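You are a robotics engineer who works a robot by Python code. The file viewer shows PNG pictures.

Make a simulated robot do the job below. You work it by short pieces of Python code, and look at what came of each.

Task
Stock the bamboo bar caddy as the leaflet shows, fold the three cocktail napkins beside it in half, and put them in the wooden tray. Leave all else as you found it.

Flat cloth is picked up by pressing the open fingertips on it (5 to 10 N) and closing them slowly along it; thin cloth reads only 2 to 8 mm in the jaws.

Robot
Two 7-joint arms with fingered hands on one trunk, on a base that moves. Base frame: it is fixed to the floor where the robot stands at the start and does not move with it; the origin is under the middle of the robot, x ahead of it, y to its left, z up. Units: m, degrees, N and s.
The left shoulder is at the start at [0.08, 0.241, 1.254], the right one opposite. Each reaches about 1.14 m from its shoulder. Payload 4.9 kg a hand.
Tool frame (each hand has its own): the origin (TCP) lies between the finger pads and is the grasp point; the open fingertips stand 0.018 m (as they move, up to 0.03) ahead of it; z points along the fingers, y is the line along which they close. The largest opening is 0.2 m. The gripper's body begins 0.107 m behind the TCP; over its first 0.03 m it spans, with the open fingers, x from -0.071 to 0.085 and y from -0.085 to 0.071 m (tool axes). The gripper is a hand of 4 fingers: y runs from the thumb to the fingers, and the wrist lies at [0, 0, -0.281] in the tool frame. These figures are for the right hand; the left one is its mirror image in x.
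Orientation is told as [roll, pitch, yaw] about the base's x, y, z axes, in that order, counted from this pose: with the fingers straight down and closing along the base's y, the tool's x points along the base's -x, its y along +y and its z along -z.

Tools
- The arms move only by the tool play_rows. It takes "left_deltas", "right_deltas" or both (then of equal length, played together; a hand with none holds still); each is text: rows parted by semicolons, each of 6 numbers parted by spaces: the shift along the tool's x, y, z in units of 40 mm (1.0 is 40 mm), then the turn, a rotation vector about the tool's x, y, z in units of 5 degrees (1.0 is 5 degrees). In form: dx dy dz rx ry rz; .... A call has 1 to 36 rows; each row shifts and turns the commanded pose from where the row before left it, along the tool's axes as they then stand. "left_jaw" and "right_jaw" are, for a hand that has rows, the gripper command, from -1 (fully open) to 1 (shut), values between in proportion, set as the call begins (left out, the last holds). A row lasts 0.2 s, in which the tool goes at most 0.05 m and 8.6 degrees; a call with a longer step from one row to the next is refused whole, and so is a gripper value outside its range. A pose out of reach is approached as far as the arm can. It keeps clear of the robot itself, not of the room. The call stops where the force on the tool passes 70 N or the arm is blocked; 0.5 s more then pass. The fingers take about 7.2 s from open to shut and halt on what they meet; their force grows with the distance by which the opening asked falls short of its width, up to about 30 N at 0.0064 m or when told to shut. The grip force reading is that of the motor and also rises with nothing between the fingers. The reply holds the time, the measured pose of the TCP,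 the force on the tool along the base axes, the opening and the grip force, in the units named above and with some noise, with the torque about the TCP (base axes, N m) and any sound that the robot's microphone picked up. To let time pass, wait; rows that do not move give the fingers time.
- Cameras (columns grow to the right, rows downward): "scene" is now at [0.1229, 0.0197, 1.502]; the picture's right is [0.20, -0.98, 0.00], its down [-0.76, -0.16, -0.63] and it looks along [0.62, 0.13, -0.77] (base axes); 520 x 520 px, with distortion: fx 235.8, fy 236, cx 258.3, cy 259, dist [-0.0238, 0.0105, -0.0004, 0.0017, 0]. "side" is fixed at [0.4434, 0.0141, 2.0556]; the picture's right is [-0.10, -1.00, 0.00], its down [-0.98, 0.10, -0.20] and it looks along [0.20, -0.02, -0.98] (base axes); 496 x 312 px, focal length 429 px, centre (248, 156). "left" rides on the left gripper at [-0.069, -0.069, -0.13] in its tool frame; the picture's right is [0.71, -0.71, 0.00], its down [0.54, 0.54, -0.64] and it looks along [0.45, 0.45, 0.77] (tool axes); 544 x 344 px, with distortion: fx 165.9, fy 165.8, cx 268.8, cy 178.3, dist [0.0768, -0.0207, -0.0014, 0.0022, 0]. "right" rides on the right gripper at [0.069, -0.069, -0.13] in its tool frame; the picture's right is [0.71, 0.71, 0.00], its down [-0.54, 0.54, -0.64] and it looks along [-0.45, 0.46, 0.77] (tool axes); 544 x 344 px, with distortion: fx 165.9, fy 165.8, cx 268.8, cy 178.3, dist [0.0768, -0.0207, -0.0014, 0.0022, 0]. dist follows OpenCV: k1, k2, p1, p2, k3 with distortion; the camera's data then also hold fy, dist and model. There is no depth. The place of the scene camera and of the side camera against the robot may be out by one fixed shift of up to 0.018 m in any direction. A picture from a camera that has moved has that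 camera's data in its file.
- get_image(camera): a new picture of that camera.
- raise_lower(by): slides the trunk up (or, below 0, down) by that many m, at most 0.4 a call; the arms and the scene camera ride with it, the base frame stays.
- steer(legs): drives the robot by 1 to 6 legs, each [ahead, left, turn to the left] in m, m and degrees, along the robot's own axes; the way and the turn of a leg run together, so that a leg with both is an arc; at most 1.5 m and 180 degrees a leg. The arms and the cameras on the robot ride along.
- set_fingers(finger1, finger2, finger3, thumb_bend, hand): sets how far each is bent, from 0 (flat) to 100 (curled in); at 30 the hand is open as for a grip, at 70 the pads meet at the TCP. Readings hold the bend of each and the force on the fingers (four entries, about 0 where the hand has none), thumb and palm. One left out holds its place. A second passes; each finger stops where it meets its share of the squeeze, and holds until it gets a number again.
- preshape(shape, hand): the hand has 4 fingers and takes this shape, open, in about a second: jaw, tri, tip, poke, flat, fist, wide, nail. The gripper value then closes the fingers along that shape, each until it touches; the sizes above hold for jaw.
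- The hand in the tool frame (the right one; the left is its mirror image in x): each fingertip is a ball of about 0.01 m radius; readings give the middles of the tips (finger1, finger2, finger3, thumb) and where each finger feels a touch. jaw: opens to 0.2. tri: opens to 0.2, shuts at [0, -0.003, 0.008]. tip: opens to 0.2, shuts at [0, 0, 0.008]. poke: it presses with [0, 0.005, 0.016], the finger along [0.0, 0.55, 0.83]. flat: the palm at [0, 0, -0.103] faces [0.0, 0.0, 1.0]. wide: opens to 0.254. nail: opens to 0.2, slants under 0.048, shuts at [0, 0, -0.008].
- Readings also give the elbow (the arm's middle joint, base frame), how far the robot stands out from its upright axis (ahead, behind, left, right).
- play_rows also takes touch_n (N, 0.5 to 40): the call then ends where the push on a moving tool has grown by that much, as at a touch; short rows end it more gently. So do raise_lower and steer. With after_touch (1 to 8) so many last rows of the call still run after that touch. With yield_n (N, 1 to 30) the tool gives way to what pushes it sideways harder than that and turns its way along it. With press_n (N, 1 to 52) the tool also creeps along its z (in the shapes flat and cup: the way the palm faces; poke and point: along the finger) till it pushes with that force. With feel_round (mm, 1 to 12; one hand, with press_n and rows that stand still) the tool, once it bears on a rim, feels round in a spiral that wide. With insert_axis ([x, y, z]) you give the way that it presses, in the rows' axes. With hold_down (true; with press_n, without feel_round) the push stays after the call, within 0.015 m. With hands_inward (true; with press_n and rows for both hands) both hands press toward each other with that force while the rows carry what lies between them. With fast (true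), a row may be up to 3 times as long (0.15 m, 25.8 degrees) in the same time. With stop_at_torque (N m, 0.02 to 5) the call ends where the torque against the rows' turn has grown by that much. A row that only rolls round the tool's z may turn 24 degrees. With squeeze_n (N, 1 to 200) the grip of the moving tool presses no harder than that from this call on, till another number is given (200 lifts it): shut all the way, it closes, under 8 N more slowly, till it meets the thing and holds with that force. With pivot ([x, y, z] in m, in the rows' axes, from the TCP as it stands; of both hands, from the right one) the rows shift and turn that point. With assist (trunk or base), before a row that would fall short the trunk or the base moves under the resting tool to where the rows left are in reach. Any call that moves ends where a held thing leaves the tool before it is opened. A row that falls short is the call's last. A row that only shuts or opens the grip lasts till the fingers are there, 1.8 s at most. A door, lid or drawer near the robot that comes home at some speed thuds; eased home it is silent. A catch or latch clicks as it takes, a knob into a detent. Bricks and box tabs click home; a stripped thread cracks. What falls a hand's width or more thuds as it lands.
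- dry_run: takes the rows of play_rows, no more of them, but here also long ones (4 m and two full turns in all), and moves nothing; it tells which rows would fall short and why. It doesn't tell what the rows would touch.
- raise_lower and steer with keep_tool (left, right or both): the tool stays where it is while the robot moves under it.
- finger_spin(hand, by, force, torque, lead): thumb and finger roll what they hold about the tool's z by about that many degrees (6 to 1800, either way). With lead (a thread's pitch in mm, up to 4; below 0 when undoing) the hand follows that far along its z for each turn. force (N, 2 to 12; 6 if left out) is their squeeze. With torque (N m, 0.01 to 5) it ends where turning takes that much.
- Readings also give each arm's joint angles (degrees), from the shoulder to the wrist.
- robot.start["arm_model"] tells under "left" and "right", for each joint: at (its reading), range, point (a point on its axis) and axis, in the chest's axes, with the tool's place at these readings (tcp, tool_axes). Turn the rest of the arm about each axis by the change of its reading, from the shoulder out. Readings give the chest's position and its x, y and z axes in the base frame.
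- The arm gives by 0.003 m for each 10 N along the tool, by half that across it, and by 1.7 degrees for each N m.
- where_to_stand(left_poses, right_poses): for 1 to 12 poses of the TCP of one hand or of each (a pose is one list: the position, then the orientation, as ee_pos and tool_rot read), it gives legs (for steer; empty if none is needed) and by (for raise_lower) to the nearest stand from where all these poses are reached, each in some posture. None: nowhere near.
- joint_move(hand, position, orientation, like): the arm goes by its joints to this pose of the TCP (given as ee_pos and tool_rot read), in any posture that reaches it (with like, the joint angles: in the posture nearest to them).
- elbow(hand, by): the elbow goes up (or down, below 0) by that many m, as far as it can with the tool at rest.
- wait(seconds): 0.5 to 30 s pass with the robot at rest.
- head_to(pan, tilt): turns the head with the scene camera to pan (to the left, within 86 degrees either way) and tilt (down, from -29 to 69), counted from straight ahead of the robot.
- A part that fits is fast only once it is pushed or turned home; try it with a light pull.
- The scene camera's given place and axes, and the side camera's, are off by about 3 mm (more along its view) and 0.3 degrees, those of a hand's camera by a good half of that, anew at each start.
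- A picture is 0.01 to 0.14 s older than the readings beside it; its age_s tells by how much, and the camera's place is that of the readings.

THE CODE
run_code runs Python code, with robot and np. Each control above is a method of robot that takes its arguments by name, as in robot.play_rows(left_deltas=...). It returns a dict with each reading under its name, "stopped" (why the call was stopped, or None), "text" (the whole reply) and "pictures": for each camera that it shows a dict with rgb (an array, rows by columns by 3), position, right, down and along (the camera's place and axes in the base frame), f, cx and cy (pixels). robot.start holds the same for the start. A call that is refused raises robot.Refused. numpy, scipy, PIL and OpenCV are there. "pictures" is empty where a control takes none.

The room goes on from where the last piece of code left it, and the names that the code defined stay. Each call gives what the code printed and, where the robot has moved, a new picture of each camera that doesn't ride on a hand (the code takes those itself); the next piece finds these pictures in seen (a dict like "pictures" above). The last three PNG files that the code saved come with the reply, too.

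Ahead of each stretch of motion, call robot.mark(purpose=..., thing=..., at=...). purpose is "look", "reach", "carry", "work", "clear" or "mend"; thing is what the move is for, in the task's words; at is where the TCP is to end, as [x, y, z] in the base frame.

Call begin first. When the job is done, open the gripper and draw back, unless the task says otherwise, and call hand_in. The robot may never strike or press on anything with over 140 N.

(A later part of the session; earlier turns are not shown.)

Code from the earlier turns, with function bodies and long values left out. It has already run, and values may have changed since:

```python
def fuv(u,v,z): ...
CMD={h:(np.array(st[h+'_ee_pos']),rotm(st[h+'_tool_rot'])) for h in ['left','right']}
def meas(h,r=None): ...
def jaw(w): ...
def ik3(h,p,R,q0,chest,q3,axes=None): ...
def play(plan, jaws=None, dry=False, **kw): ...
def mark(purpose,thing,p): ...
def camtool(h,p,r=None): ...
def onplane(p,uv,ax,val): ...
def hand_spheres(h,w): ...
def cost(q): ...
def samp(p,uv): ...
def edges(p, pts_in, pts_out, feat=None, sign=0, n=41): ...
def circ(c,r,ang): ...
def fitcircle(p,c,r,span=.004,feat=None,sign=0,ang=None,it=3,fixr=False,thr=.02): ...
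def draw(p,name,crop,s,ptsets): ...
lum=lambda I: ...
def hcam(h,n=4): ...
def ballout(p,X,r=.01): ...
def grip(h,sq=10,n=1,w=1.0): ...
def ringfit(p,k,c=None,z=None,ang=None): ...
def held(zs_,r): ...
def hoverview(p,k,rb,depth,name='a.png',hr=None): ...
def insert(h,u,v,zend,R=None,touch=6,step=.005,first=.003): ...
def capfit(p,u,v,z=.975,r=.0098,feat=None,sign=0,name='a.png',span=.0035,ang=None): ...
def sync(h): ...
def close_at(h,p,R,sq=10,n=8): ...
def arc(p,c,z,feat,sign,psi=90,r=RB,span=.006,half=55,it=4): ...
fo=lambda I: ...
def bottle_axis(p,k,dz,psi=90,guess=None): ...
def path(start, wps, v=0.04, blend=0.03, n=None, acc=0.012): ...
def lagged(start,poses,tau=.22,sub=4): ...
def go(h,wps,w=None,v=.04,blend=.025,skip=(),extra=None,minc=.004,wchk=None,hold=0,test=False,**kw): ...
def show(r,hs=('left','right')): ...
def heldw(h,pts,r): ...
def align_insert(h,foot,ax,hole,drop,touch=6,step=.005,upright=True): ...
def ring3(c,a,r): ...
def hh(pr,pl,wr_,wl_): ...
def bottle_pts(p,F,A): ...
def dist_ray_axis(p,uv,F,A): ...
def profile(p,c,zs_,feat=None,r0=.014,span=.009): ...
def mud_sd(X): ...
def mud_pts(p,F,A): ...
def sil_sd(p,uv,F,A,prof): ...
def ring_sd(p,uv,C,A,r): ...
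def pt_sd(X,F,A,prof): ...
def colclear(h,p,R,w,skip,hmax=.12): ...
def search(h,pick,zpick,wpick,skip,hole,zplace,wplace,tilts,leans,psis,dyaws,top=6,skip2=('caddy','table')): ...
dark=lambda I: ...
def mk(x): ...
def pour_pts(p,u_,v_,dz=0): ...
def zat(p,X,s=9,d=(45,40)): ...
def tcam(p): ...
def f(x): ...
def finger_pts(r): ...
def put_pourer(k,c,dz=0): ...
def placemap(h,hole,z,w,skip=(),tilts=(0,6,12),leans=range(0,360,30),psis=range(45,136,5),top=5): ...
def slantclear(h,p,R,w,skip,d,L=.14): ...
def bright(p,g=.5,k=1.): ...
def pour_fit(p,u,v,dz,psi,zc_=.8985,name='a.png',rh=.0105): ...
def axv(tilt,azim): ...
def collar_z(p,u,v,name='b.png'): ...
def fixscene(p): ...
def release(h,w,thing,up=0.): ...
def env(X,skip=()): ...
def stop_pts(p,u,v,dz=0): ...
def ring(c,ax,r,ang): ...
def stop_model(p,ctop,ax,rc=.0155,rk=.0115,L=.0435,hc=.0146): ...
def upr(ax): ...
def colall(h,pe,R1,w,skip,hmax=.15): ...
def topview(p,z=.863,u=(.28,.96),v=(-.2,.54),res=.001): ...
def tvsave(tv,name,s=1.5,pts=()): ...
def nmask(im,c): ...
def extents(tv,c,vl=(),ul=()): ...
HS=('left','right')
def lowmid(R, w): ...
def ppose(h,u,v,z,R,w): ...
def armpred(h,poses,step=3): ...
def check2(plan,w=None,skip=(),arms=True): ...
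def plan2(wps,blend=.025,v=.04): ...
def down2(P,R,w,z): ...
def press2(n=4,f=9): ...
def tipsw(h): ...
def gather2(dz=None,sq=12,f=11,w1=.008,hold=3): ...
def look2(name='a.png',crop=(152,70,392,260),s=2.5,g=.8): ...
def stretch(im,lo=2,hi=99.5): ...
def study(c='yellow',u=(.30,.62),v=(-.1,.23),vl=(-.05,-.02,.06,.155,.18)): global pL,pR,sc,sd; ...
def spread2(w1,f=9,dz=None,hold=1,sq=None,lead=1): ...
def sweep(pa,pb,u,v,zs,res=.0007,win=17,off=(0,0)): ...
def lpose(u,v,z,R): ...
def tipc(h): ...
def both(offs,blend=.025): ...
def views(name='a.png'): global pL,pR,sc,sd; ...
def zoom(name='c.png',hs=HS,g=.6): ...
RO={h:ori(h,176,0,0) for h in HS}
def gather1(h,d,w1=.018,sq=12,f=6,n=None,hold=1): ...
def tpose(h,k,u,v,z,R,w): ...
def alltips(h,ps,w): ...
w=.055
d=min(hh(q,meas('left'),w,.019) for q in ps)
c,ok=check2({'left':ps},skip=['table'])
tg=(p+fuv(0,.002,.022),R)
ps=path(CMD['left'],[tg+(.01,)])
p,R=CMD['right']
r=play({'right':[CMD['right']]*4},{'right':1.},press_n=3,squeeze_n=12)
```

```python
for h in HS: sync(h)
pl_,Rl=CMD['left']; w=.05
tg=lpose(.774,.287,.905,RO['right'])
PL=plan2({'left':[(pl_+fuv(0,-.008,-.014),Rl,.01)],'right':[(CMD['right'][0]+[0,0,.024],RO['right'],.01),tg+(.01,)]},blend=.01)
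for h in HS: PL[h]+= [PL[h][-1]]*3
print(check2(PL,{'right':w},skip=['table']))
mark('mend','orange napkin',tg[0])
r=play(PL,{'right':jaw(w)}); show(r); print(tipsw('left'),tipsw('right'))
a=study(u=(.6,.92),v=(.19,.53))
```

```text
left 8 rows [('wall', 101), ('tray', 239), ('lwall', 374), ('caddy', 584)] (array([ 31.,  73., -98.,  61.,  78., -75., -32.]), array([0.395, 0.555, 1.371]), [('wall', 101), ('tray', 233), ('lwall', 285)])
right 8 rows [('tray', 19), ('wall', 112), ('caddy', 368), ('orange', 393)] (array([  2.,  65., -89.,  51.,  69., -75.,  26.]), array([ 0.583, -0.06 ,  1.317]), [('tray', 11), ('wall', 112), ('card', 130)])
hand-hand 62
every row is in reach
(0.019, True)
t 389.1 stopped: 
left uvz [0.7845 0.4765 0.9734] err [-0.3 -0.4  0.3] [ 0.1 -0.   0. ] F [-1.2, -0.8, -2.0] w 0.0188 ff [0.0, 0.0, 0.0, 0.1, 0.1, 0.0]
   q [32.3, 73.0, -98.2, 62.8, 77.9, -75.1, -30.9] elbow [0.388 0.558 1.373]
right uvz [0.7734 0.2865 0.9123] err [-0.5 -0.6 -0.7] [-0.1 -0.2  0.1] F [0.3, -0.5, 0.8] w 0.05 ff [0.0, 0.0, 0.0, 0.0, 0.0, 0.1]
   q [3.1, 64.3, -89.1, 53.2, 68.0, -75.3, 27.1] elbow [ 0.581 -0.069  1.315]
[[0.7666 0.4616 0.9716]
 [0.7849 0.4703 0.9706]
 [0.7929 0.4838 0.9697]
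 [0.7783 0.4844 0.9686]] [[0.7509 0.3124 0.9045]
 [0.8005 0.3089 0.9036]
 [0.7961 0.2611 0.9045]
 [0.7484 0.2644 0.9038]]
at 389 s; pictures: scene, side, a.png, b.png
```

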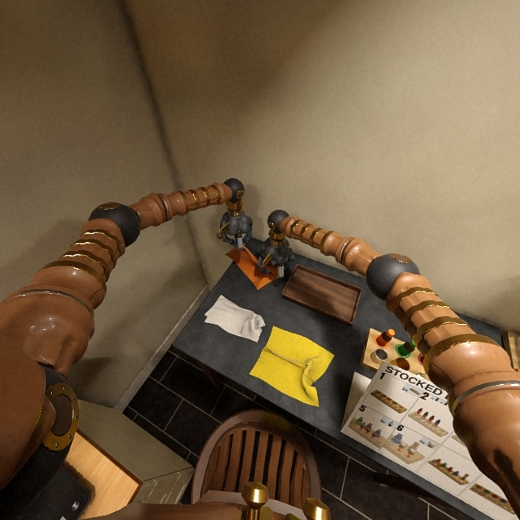

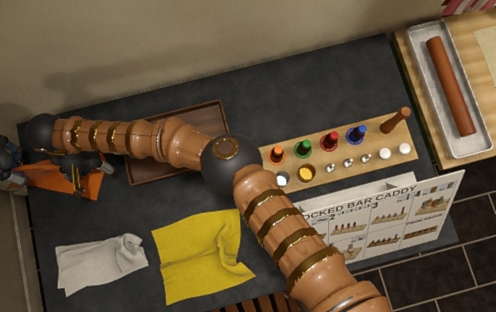

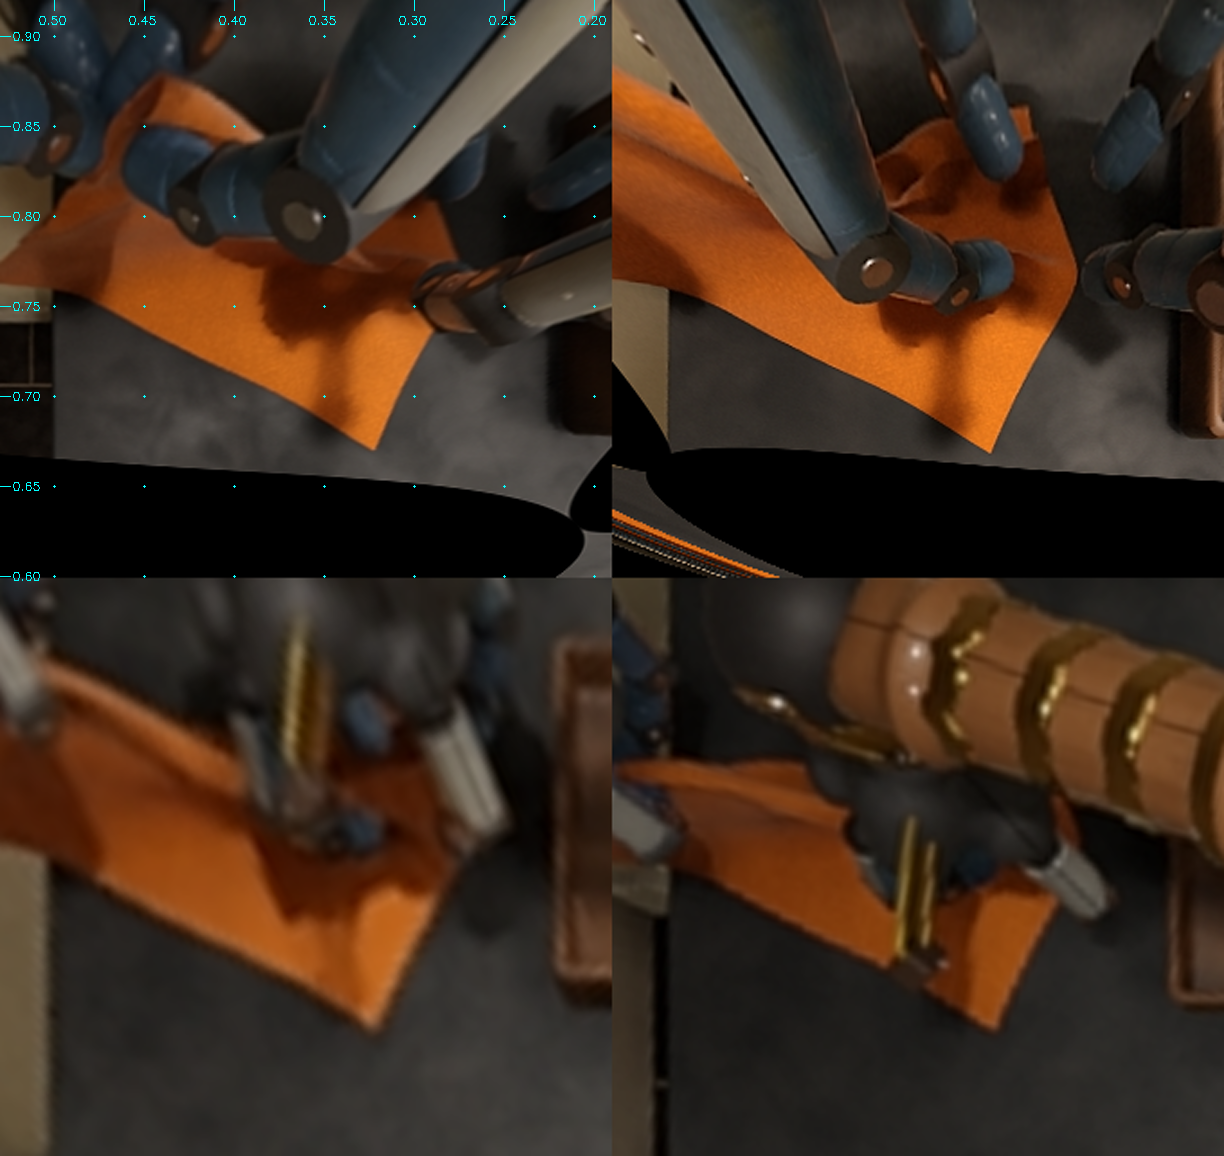

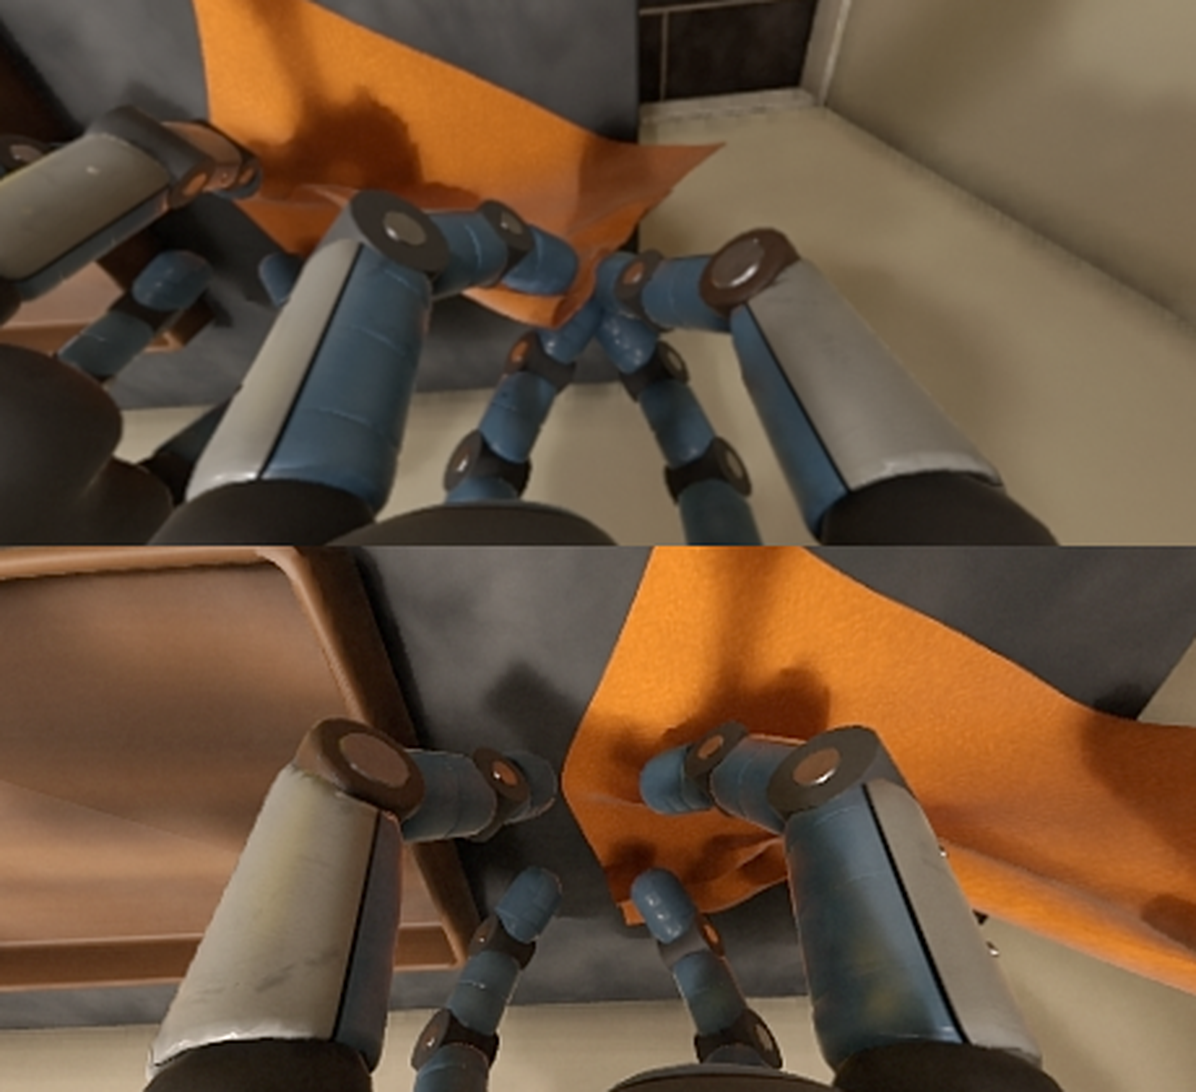

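```python
for h in HS: sync(h)
pl_,Rl=CMD['left']
tg=lpose(.7768,.2865,.8745,RO['right'])
PL=plan2({'left':[(pl_+fuv(0,0,.008),Rl,.01)],'right':[tg+(.01,)]},blend=.01)
mark('mend','orange napkin',tg[0])
r=play(PL); sync('right'); r=play({'right':[CMD['right']]*3},press_n=7); show(r,['right']); print(tipsw('right'))
a=study(u=(.6,.92),v=(.19,.53))
```

```text
t 391.6 stopped: 
right uvz [0.7769 0.2863 0.8803] err [0. 0. 0.] [0. 0. 0.] F [1.1, 0.6, 4.3] w 0.0512 ff [0.0, 0.0, 1.0, 0.0, 0.0, 0.0]
   q [0.5, 62.3, -88.0, 46.9, 67.9, -72.4, 23.2] elbow [ 0.569 -0.053  1.302]
[[0.7542 0.3121 0.8727]
 [0.8039 0.3091 0.8726]
 [0.7997 0.261  0.8723]
 [0.752  0.2641 0.8719]]
at 392 s; pictures: scene, side, a.png, b.png
```

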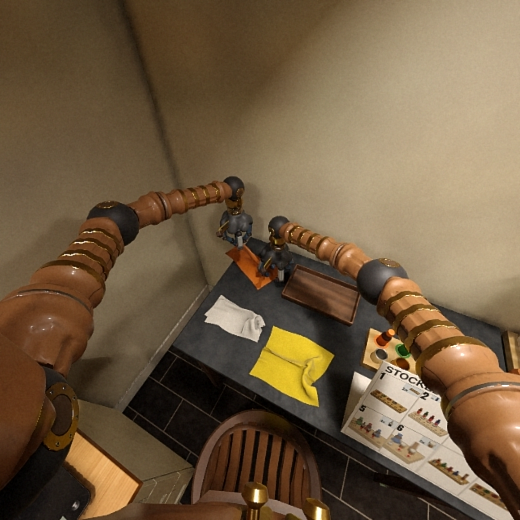

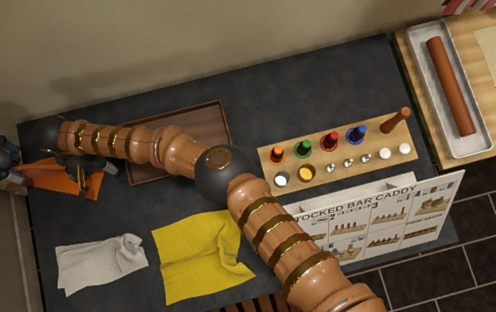

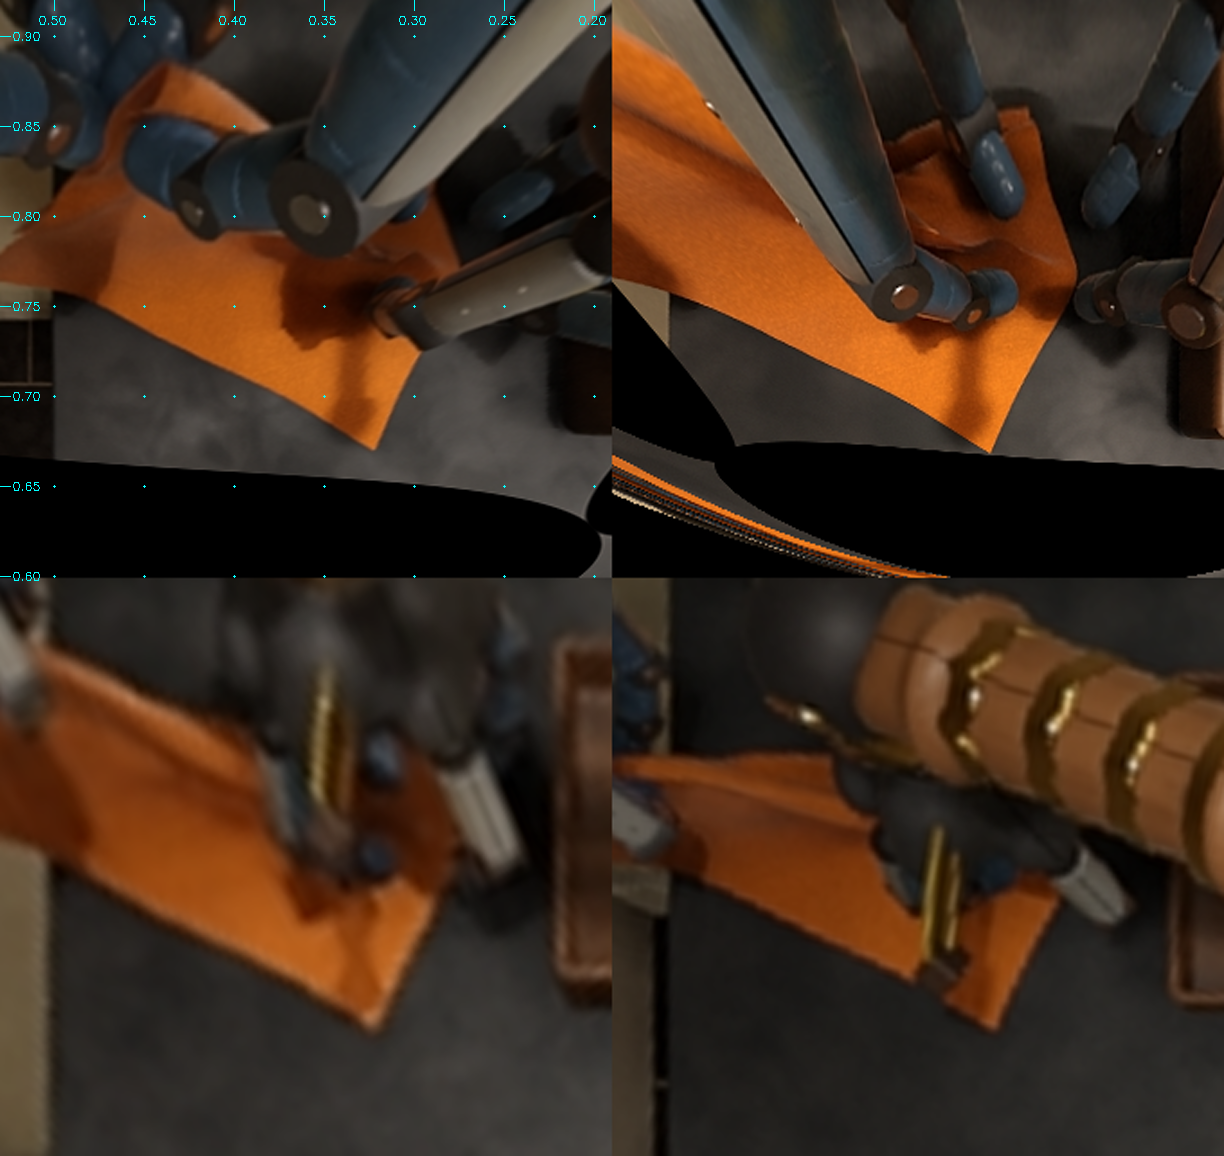

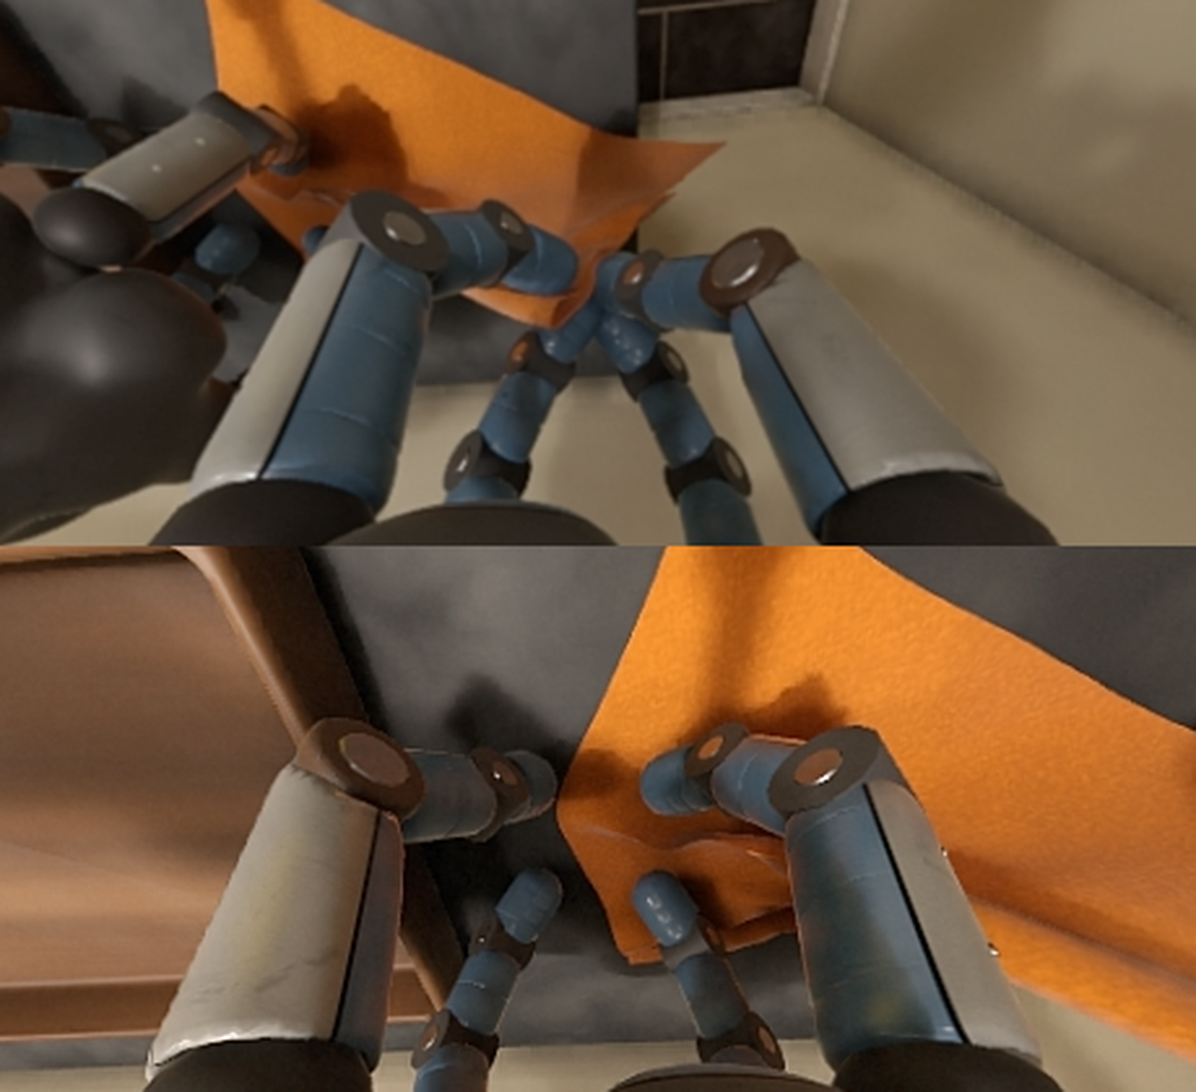

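```python
mark('mend','orange napkin',meas('right')[0]+fuv(0,.011,0))
r=gather1('right',fuv(.001,.011,-.003),w1=.016,f=6,hold=1); show(r,['right']); print(tipsw('right'))
a=study(u=(.6,.92),v=(.19,.53))
```

```text
t 393.6 stopped: 
right uvz [0.7775 0.2967 0.8785] err [0. 0. 0.] [0. 0. 0.] F [-2.0, -4.0, 6.7] w 0.02 ff [0.0, 0.0, 0.1, 0.0, 0.1, 0.0]
   q [-2.4, 62.5, -86.9, 42.7, 68.5, -72.0, 21.7] elbow [ 0.562 -0.034  1.304]
[[0.7673 0.3061 0.8749]
 [0.7875 0.3041 0.8739]
 [0.7826 0.2898 0.8751]
 [0.7683 0.2883 0.8739]]
at 394 s; pictures: scene, side, a.png, b.png
```

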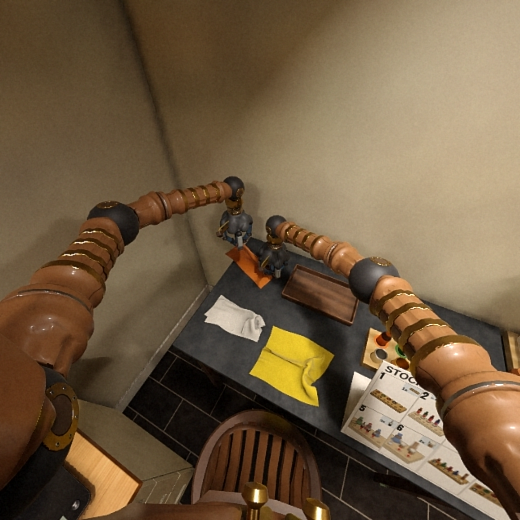

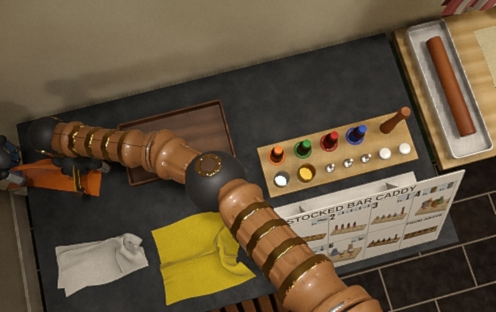

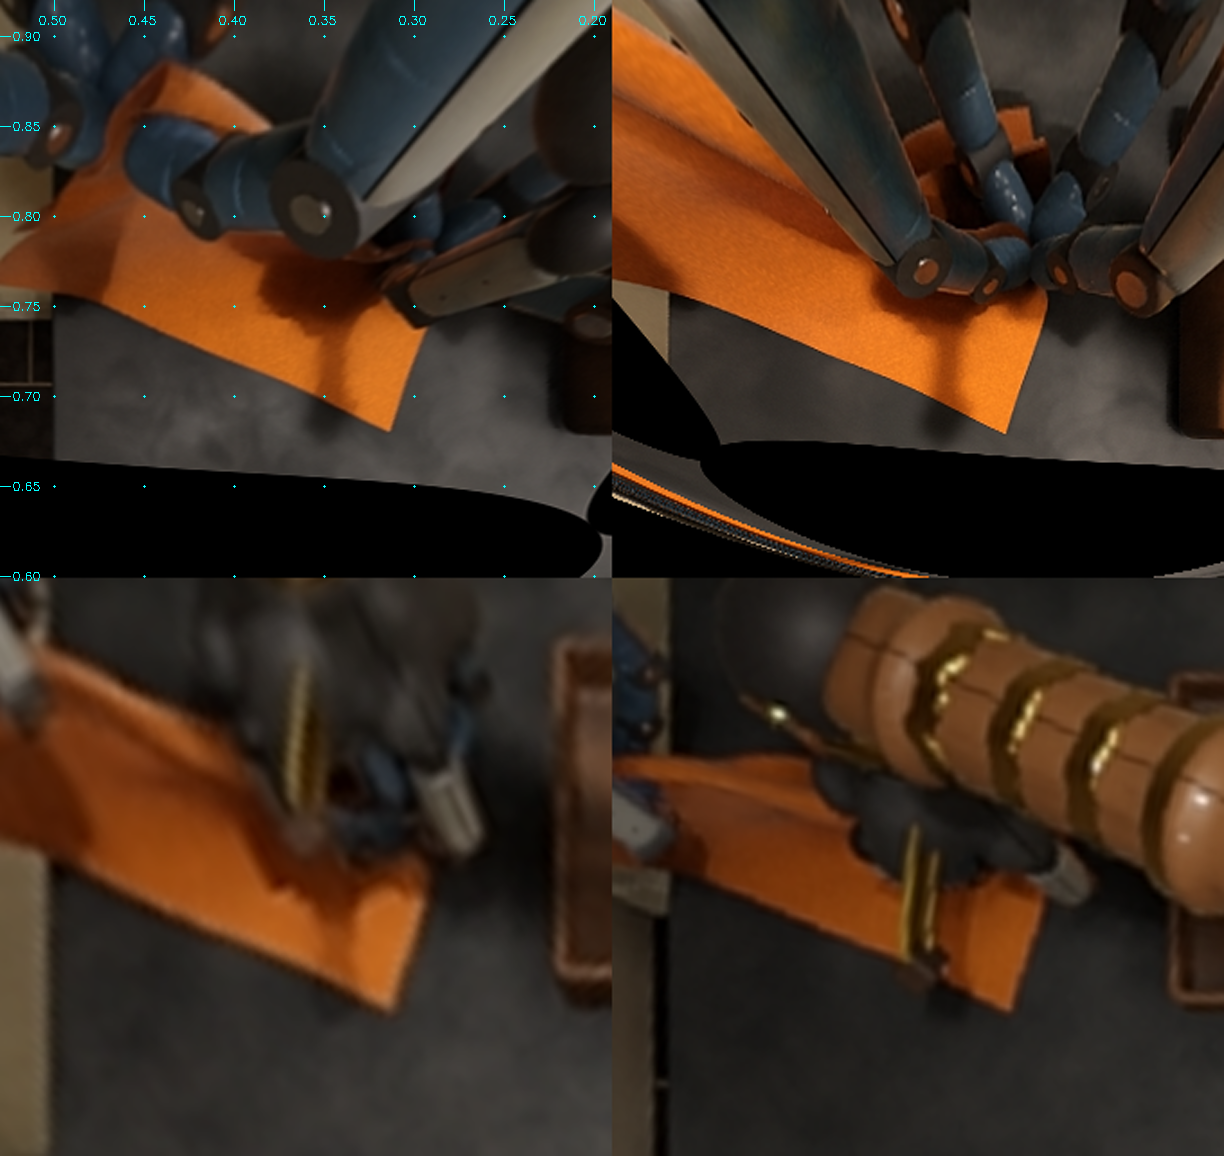

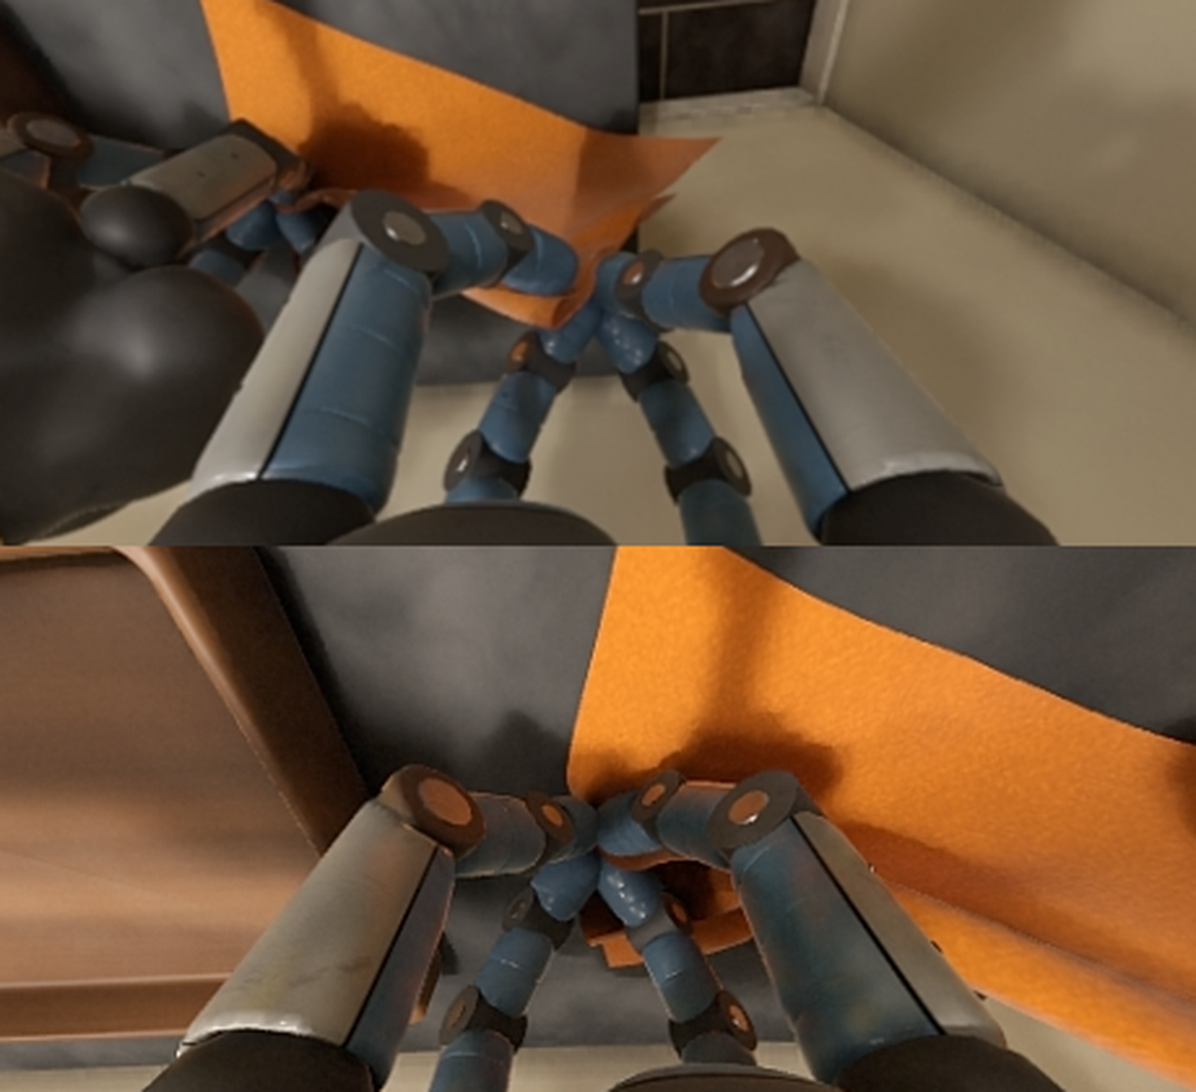

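```python
sync('right'); r=play({'right':[CMD['right']]*3},{'right':1.},press_n=3,squeeze_n=12); show(r,['right']); print(tipsw('right'))
t=tipsw('right'); gap=np.linalg.norm(t[0]-t[1]); print('gap',gap)
if gap>.0185:
    for h in HS: sync(h)
    pl_,Rl=CMD['left']; pr_,Rr=CMD['right']
    PL=plan2({'left':[(pl_+fuv(.006,-.002,.002),Rl,.01),(fuv(.822,.4735,1.0),Rl,.018)],'right':[(pr_+fuv(.006,-.008,.035),Rr,.01),(fuv(.815,.259,1.0),Rr,.018)]},blend=.02)
    c,ok=check2(PL,skip=['table']); assert ok and c>.008
    mark('work','orange napkin',PL['right'][-1][0])
    r=play(PL); show(r); print(tipsw('left'),tipsw('right'))
a=study(u=(.6,.92),v=(.19,.53))
```

```text
t 394.9 stopped: 
right uvz [0.7778 0.2973 0.8792] err [0. 0. 0.] [0. 0. 0.] F [-1.6, -2.1, 3.2] w 0.0198 ff [0.1, 0.0, 0.0, 0.0, 0.1, 0.0]
   q [-2.2, 62.5, -86.9, 43.2, 68.4, -72.1, 21.9] elbow [ 0.563 -0.035  1.304]
[[0.7676 0.3067 0.8756]
 [0.7878 0.3048 0.8746]
 [0.7829 0.2905 0.8758]
 [0.7687 0.289  0.8746]]
gap 0.020323877582784224
left 10 rows [('wall', 64), ('tray', 242), ('lwall', 383), ('caddy', 585)] (array([ 26.,  74., -95.,  52.,  81., -76., -36.]), array([0.424, 0.524, 1.385]), [('wall', 64), ('tray', 236), ('lwall', 290)])
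right 10 rows [('tray', 36), ('wall', 71), ('caddy', 386), ('orange_c', 407)] (array([  7.,  69., -86.,  56.,  71., -82.,  23.]), array([ 0.607, -0.092,  1.353]), [('tray', 33), ('wall', 71), ('card', 139)])
hand-hand 61
every row is in reach
t 397.2 stopped: 
left uvz [0.8224 0.4735 0.9998] err [ 0.4  0.  -0.2] [ 0.1 -0.1  0. ] F [-0.7, 1.0, -0.1] w 0.0188 ff [0.1, 0.0, 0.1, 0.1, 0.1, 0.0]
   q [26.8, 74.4, -94.8, 54.3, 79.6, -77.0, -35.0] elbow [0.417 0.529 1.385]
right uvz [0.8149 0.2581 0.9988] err [ 0.  -0.9 -1.2] [-0.1 -0.  -0. ] F [0.6, -0.5, 0.9] w 0.0192 ff [0.0, 0.0, 0.0, 0.0, 0.0, 0.0]
   q [8.1, 68.7, -85.0, 58.3, 69.3, -82.7, 24.4] elbow [ 0.605 -0.101  1.35 ]
[[0.8045 0.4585 0.998 ]
 [0.8228 0.4673 0.997 ]
 [0.8308 0.4807 0.9961]
 [0.8162 0.4814 0.995 ]] [[0.8054 0.2658 0.9949]
 [0.8248 0.2656 0.9942]
 [0.8199 0.2513 0.9954]
 [0.8065 0.2499 0.9951]]
at 398 s; pictures: scene, side, a.png, b.png
```

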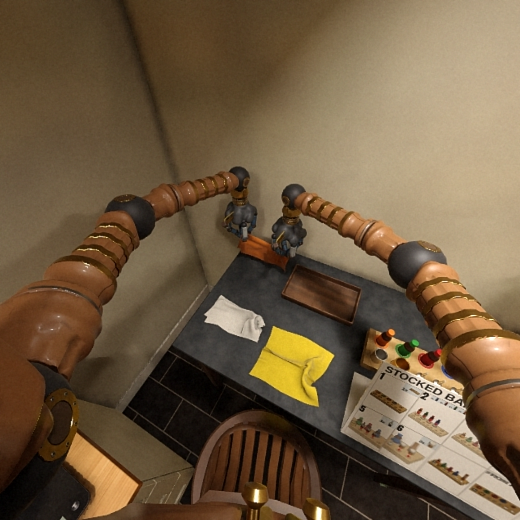

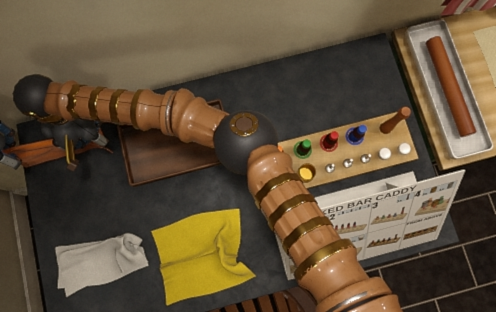

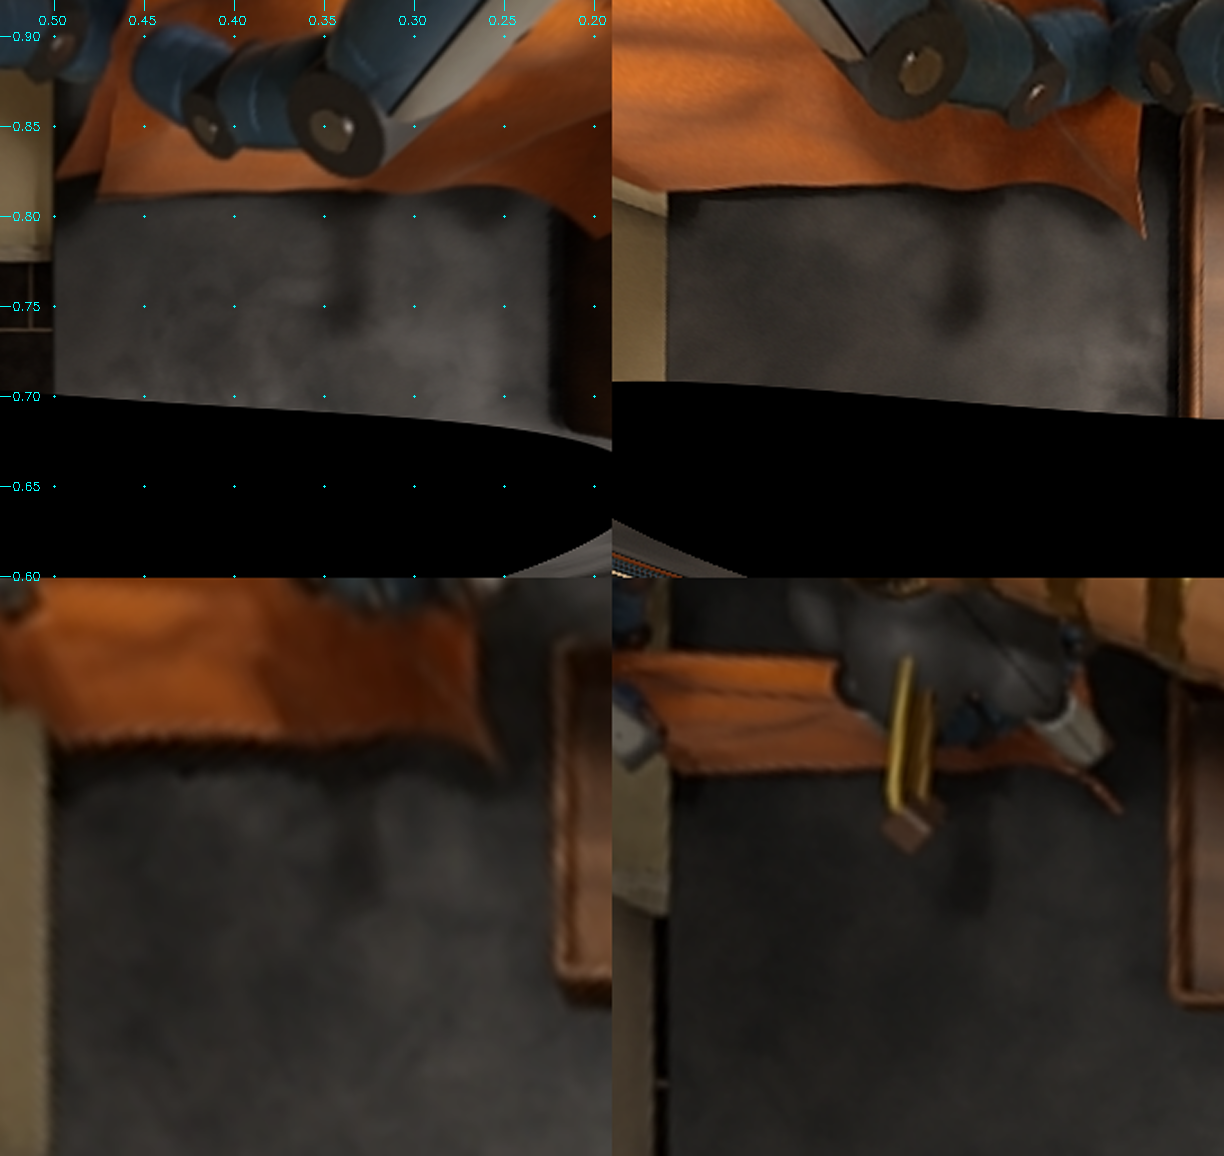

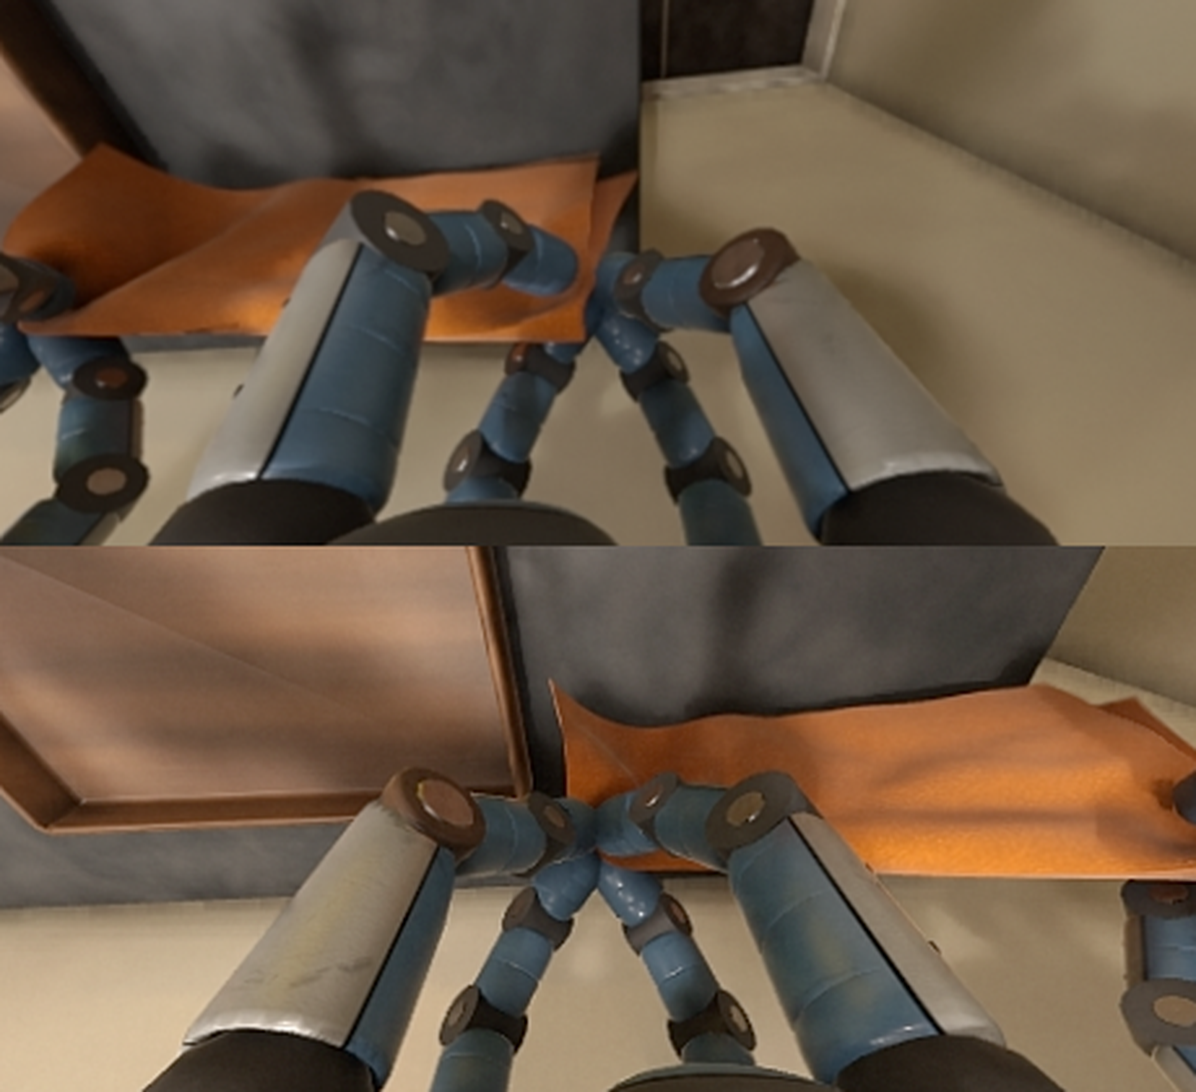

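```python
PL=both([(-.02,0,-.036,.02),(-.075,0,-.050,.02),(-.125,0,-.080,.02),(-.156,0,-.107,.014)])
c,ok=check2(PL,skip=['table']); assert ok and c>.008
mark('work','orange napkin',PL['right'][-1][0])
r=play(PL); show(r); print(tipsw('left'),tipsw('right'))
a=study(u=(.56,.88),v=(.19,.53))
```

```text
left 12 rows [('wall', 64), ('tray', 207), ('lwall', 386), ('caddy', 560)] (array([  46.,   67., -106.,   80.,   69.,  -71.,  -23.]), array([0.305, 0.61 , 1.322]), [('wall', 70), ('tray', 200), ('lwall', 235)])
right 12 rows [('tray', 7), ('wall', 71), ('caddy', 347), ('easel', 358)] (array([ 13.,  58., -94.,  77.,  59., -80.,  42.]), array([ 0.574, -0.137,  1.267]), [('tray', 1), ('wall', 77), ('card', 84)])
hand-hand 74
every row is in reach
Traceback (most recent call last):
  File "code165", line 2, in <module>
    c,ok=check2(PL,skip=['table']); assert ok and c>.008
                                           ^^^^^^^^^^^^^
AssertionError
at 398 s; pictures: scene, side
```

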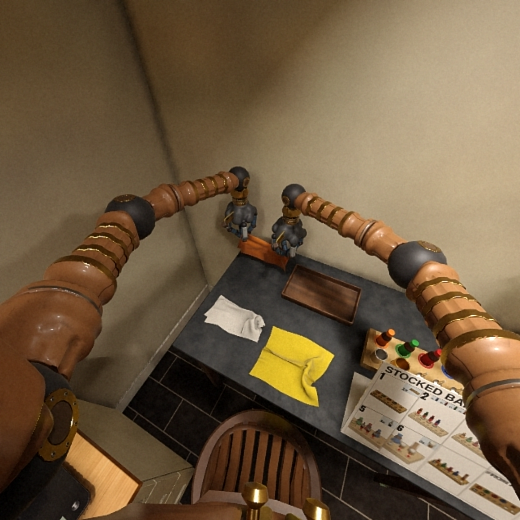

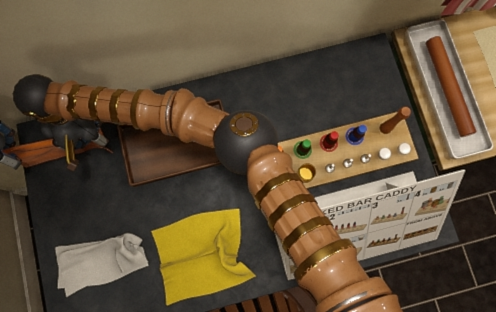

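```python
PL=both([(-.05,.003,-.036,.022),(-.105,.004,-.050,.02),(-.155,.004,-.080,.02),(-.186,.004,-.107,.014)])
c,ok=check2(PL,skip=['table']); assert ok and c>.008
mark('work','orange napkin',PL['right'][-1][0])
r=play(PL); show(r); print(tipsw('left'),tipsw('right'))
a=study(u=(.52,.84),v=(.19,.53))
```

```text
left 13 rows [('wall', 64), ('tray', 211), ('lwall', 382), ('caddy', 564)] (array([  50.,   67., -108.,   86.,   67.,  -71.,  -21.]), array([0.279, 0.626, 1.321]), [('wall', 74), ('tray', 204), ('lwall', 219)])
right 13 rows [('tray', 18), ('wall', 71), ('caddy', 351), ('easel', 355)] (array([ 13.,  57., -95.,  80.,  58., -81.,  45.]), array([ 0.57 , -0.139,  1.261]), [('tray', 11), ('card', 77), ('wall', 81)])
hand-hand 74
every row is in reach
t 401.3 stopped: 
left uvz [0.6361 0.4769 0.8926] err [-0.2 -0.6 -0.2] [-0.   0.1 -0. ] F [-0.1, 0.6, 1.6] w 0.0188 ff [0.0, 0.0, 0.0, 0.0, 0.0, 0.0]
   q [50.1, 67.7, -109.2, 86.7, 67.2, -70.9, -20.0] elbow [0.276 0.627 1.327]
right uvz [0.6278 0.2627 0.8926] err [-1.1  0.4  0.8] [0.3 0.4 0.1] F [1.2, 0.4, 2.7] w 0.0192 ff [0.0, 0.1, 0.1, 0.0, 0.0, 0.0]
   q [13.7, 57.4, -95.5, 81.2, 58.6, -80.4, 45.7] elbow [ 0.568 -0.143  1.265]
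[[0.6182 0.462  0.8908]
 [0.6365 0.4707 0.8898]
 [0.645  0.4832 0.8878]
 [0.6299 0.4848 0.8878]] [[0.6188 0.2711 0.889 ]
 [0.6378 0.2702 0.8879]
 [0.6329 0.2559 0.8891]
 [0.6194 0.2545 0.889 ]]
at 401 s; pictures: scene, side, a.png, b.png
```

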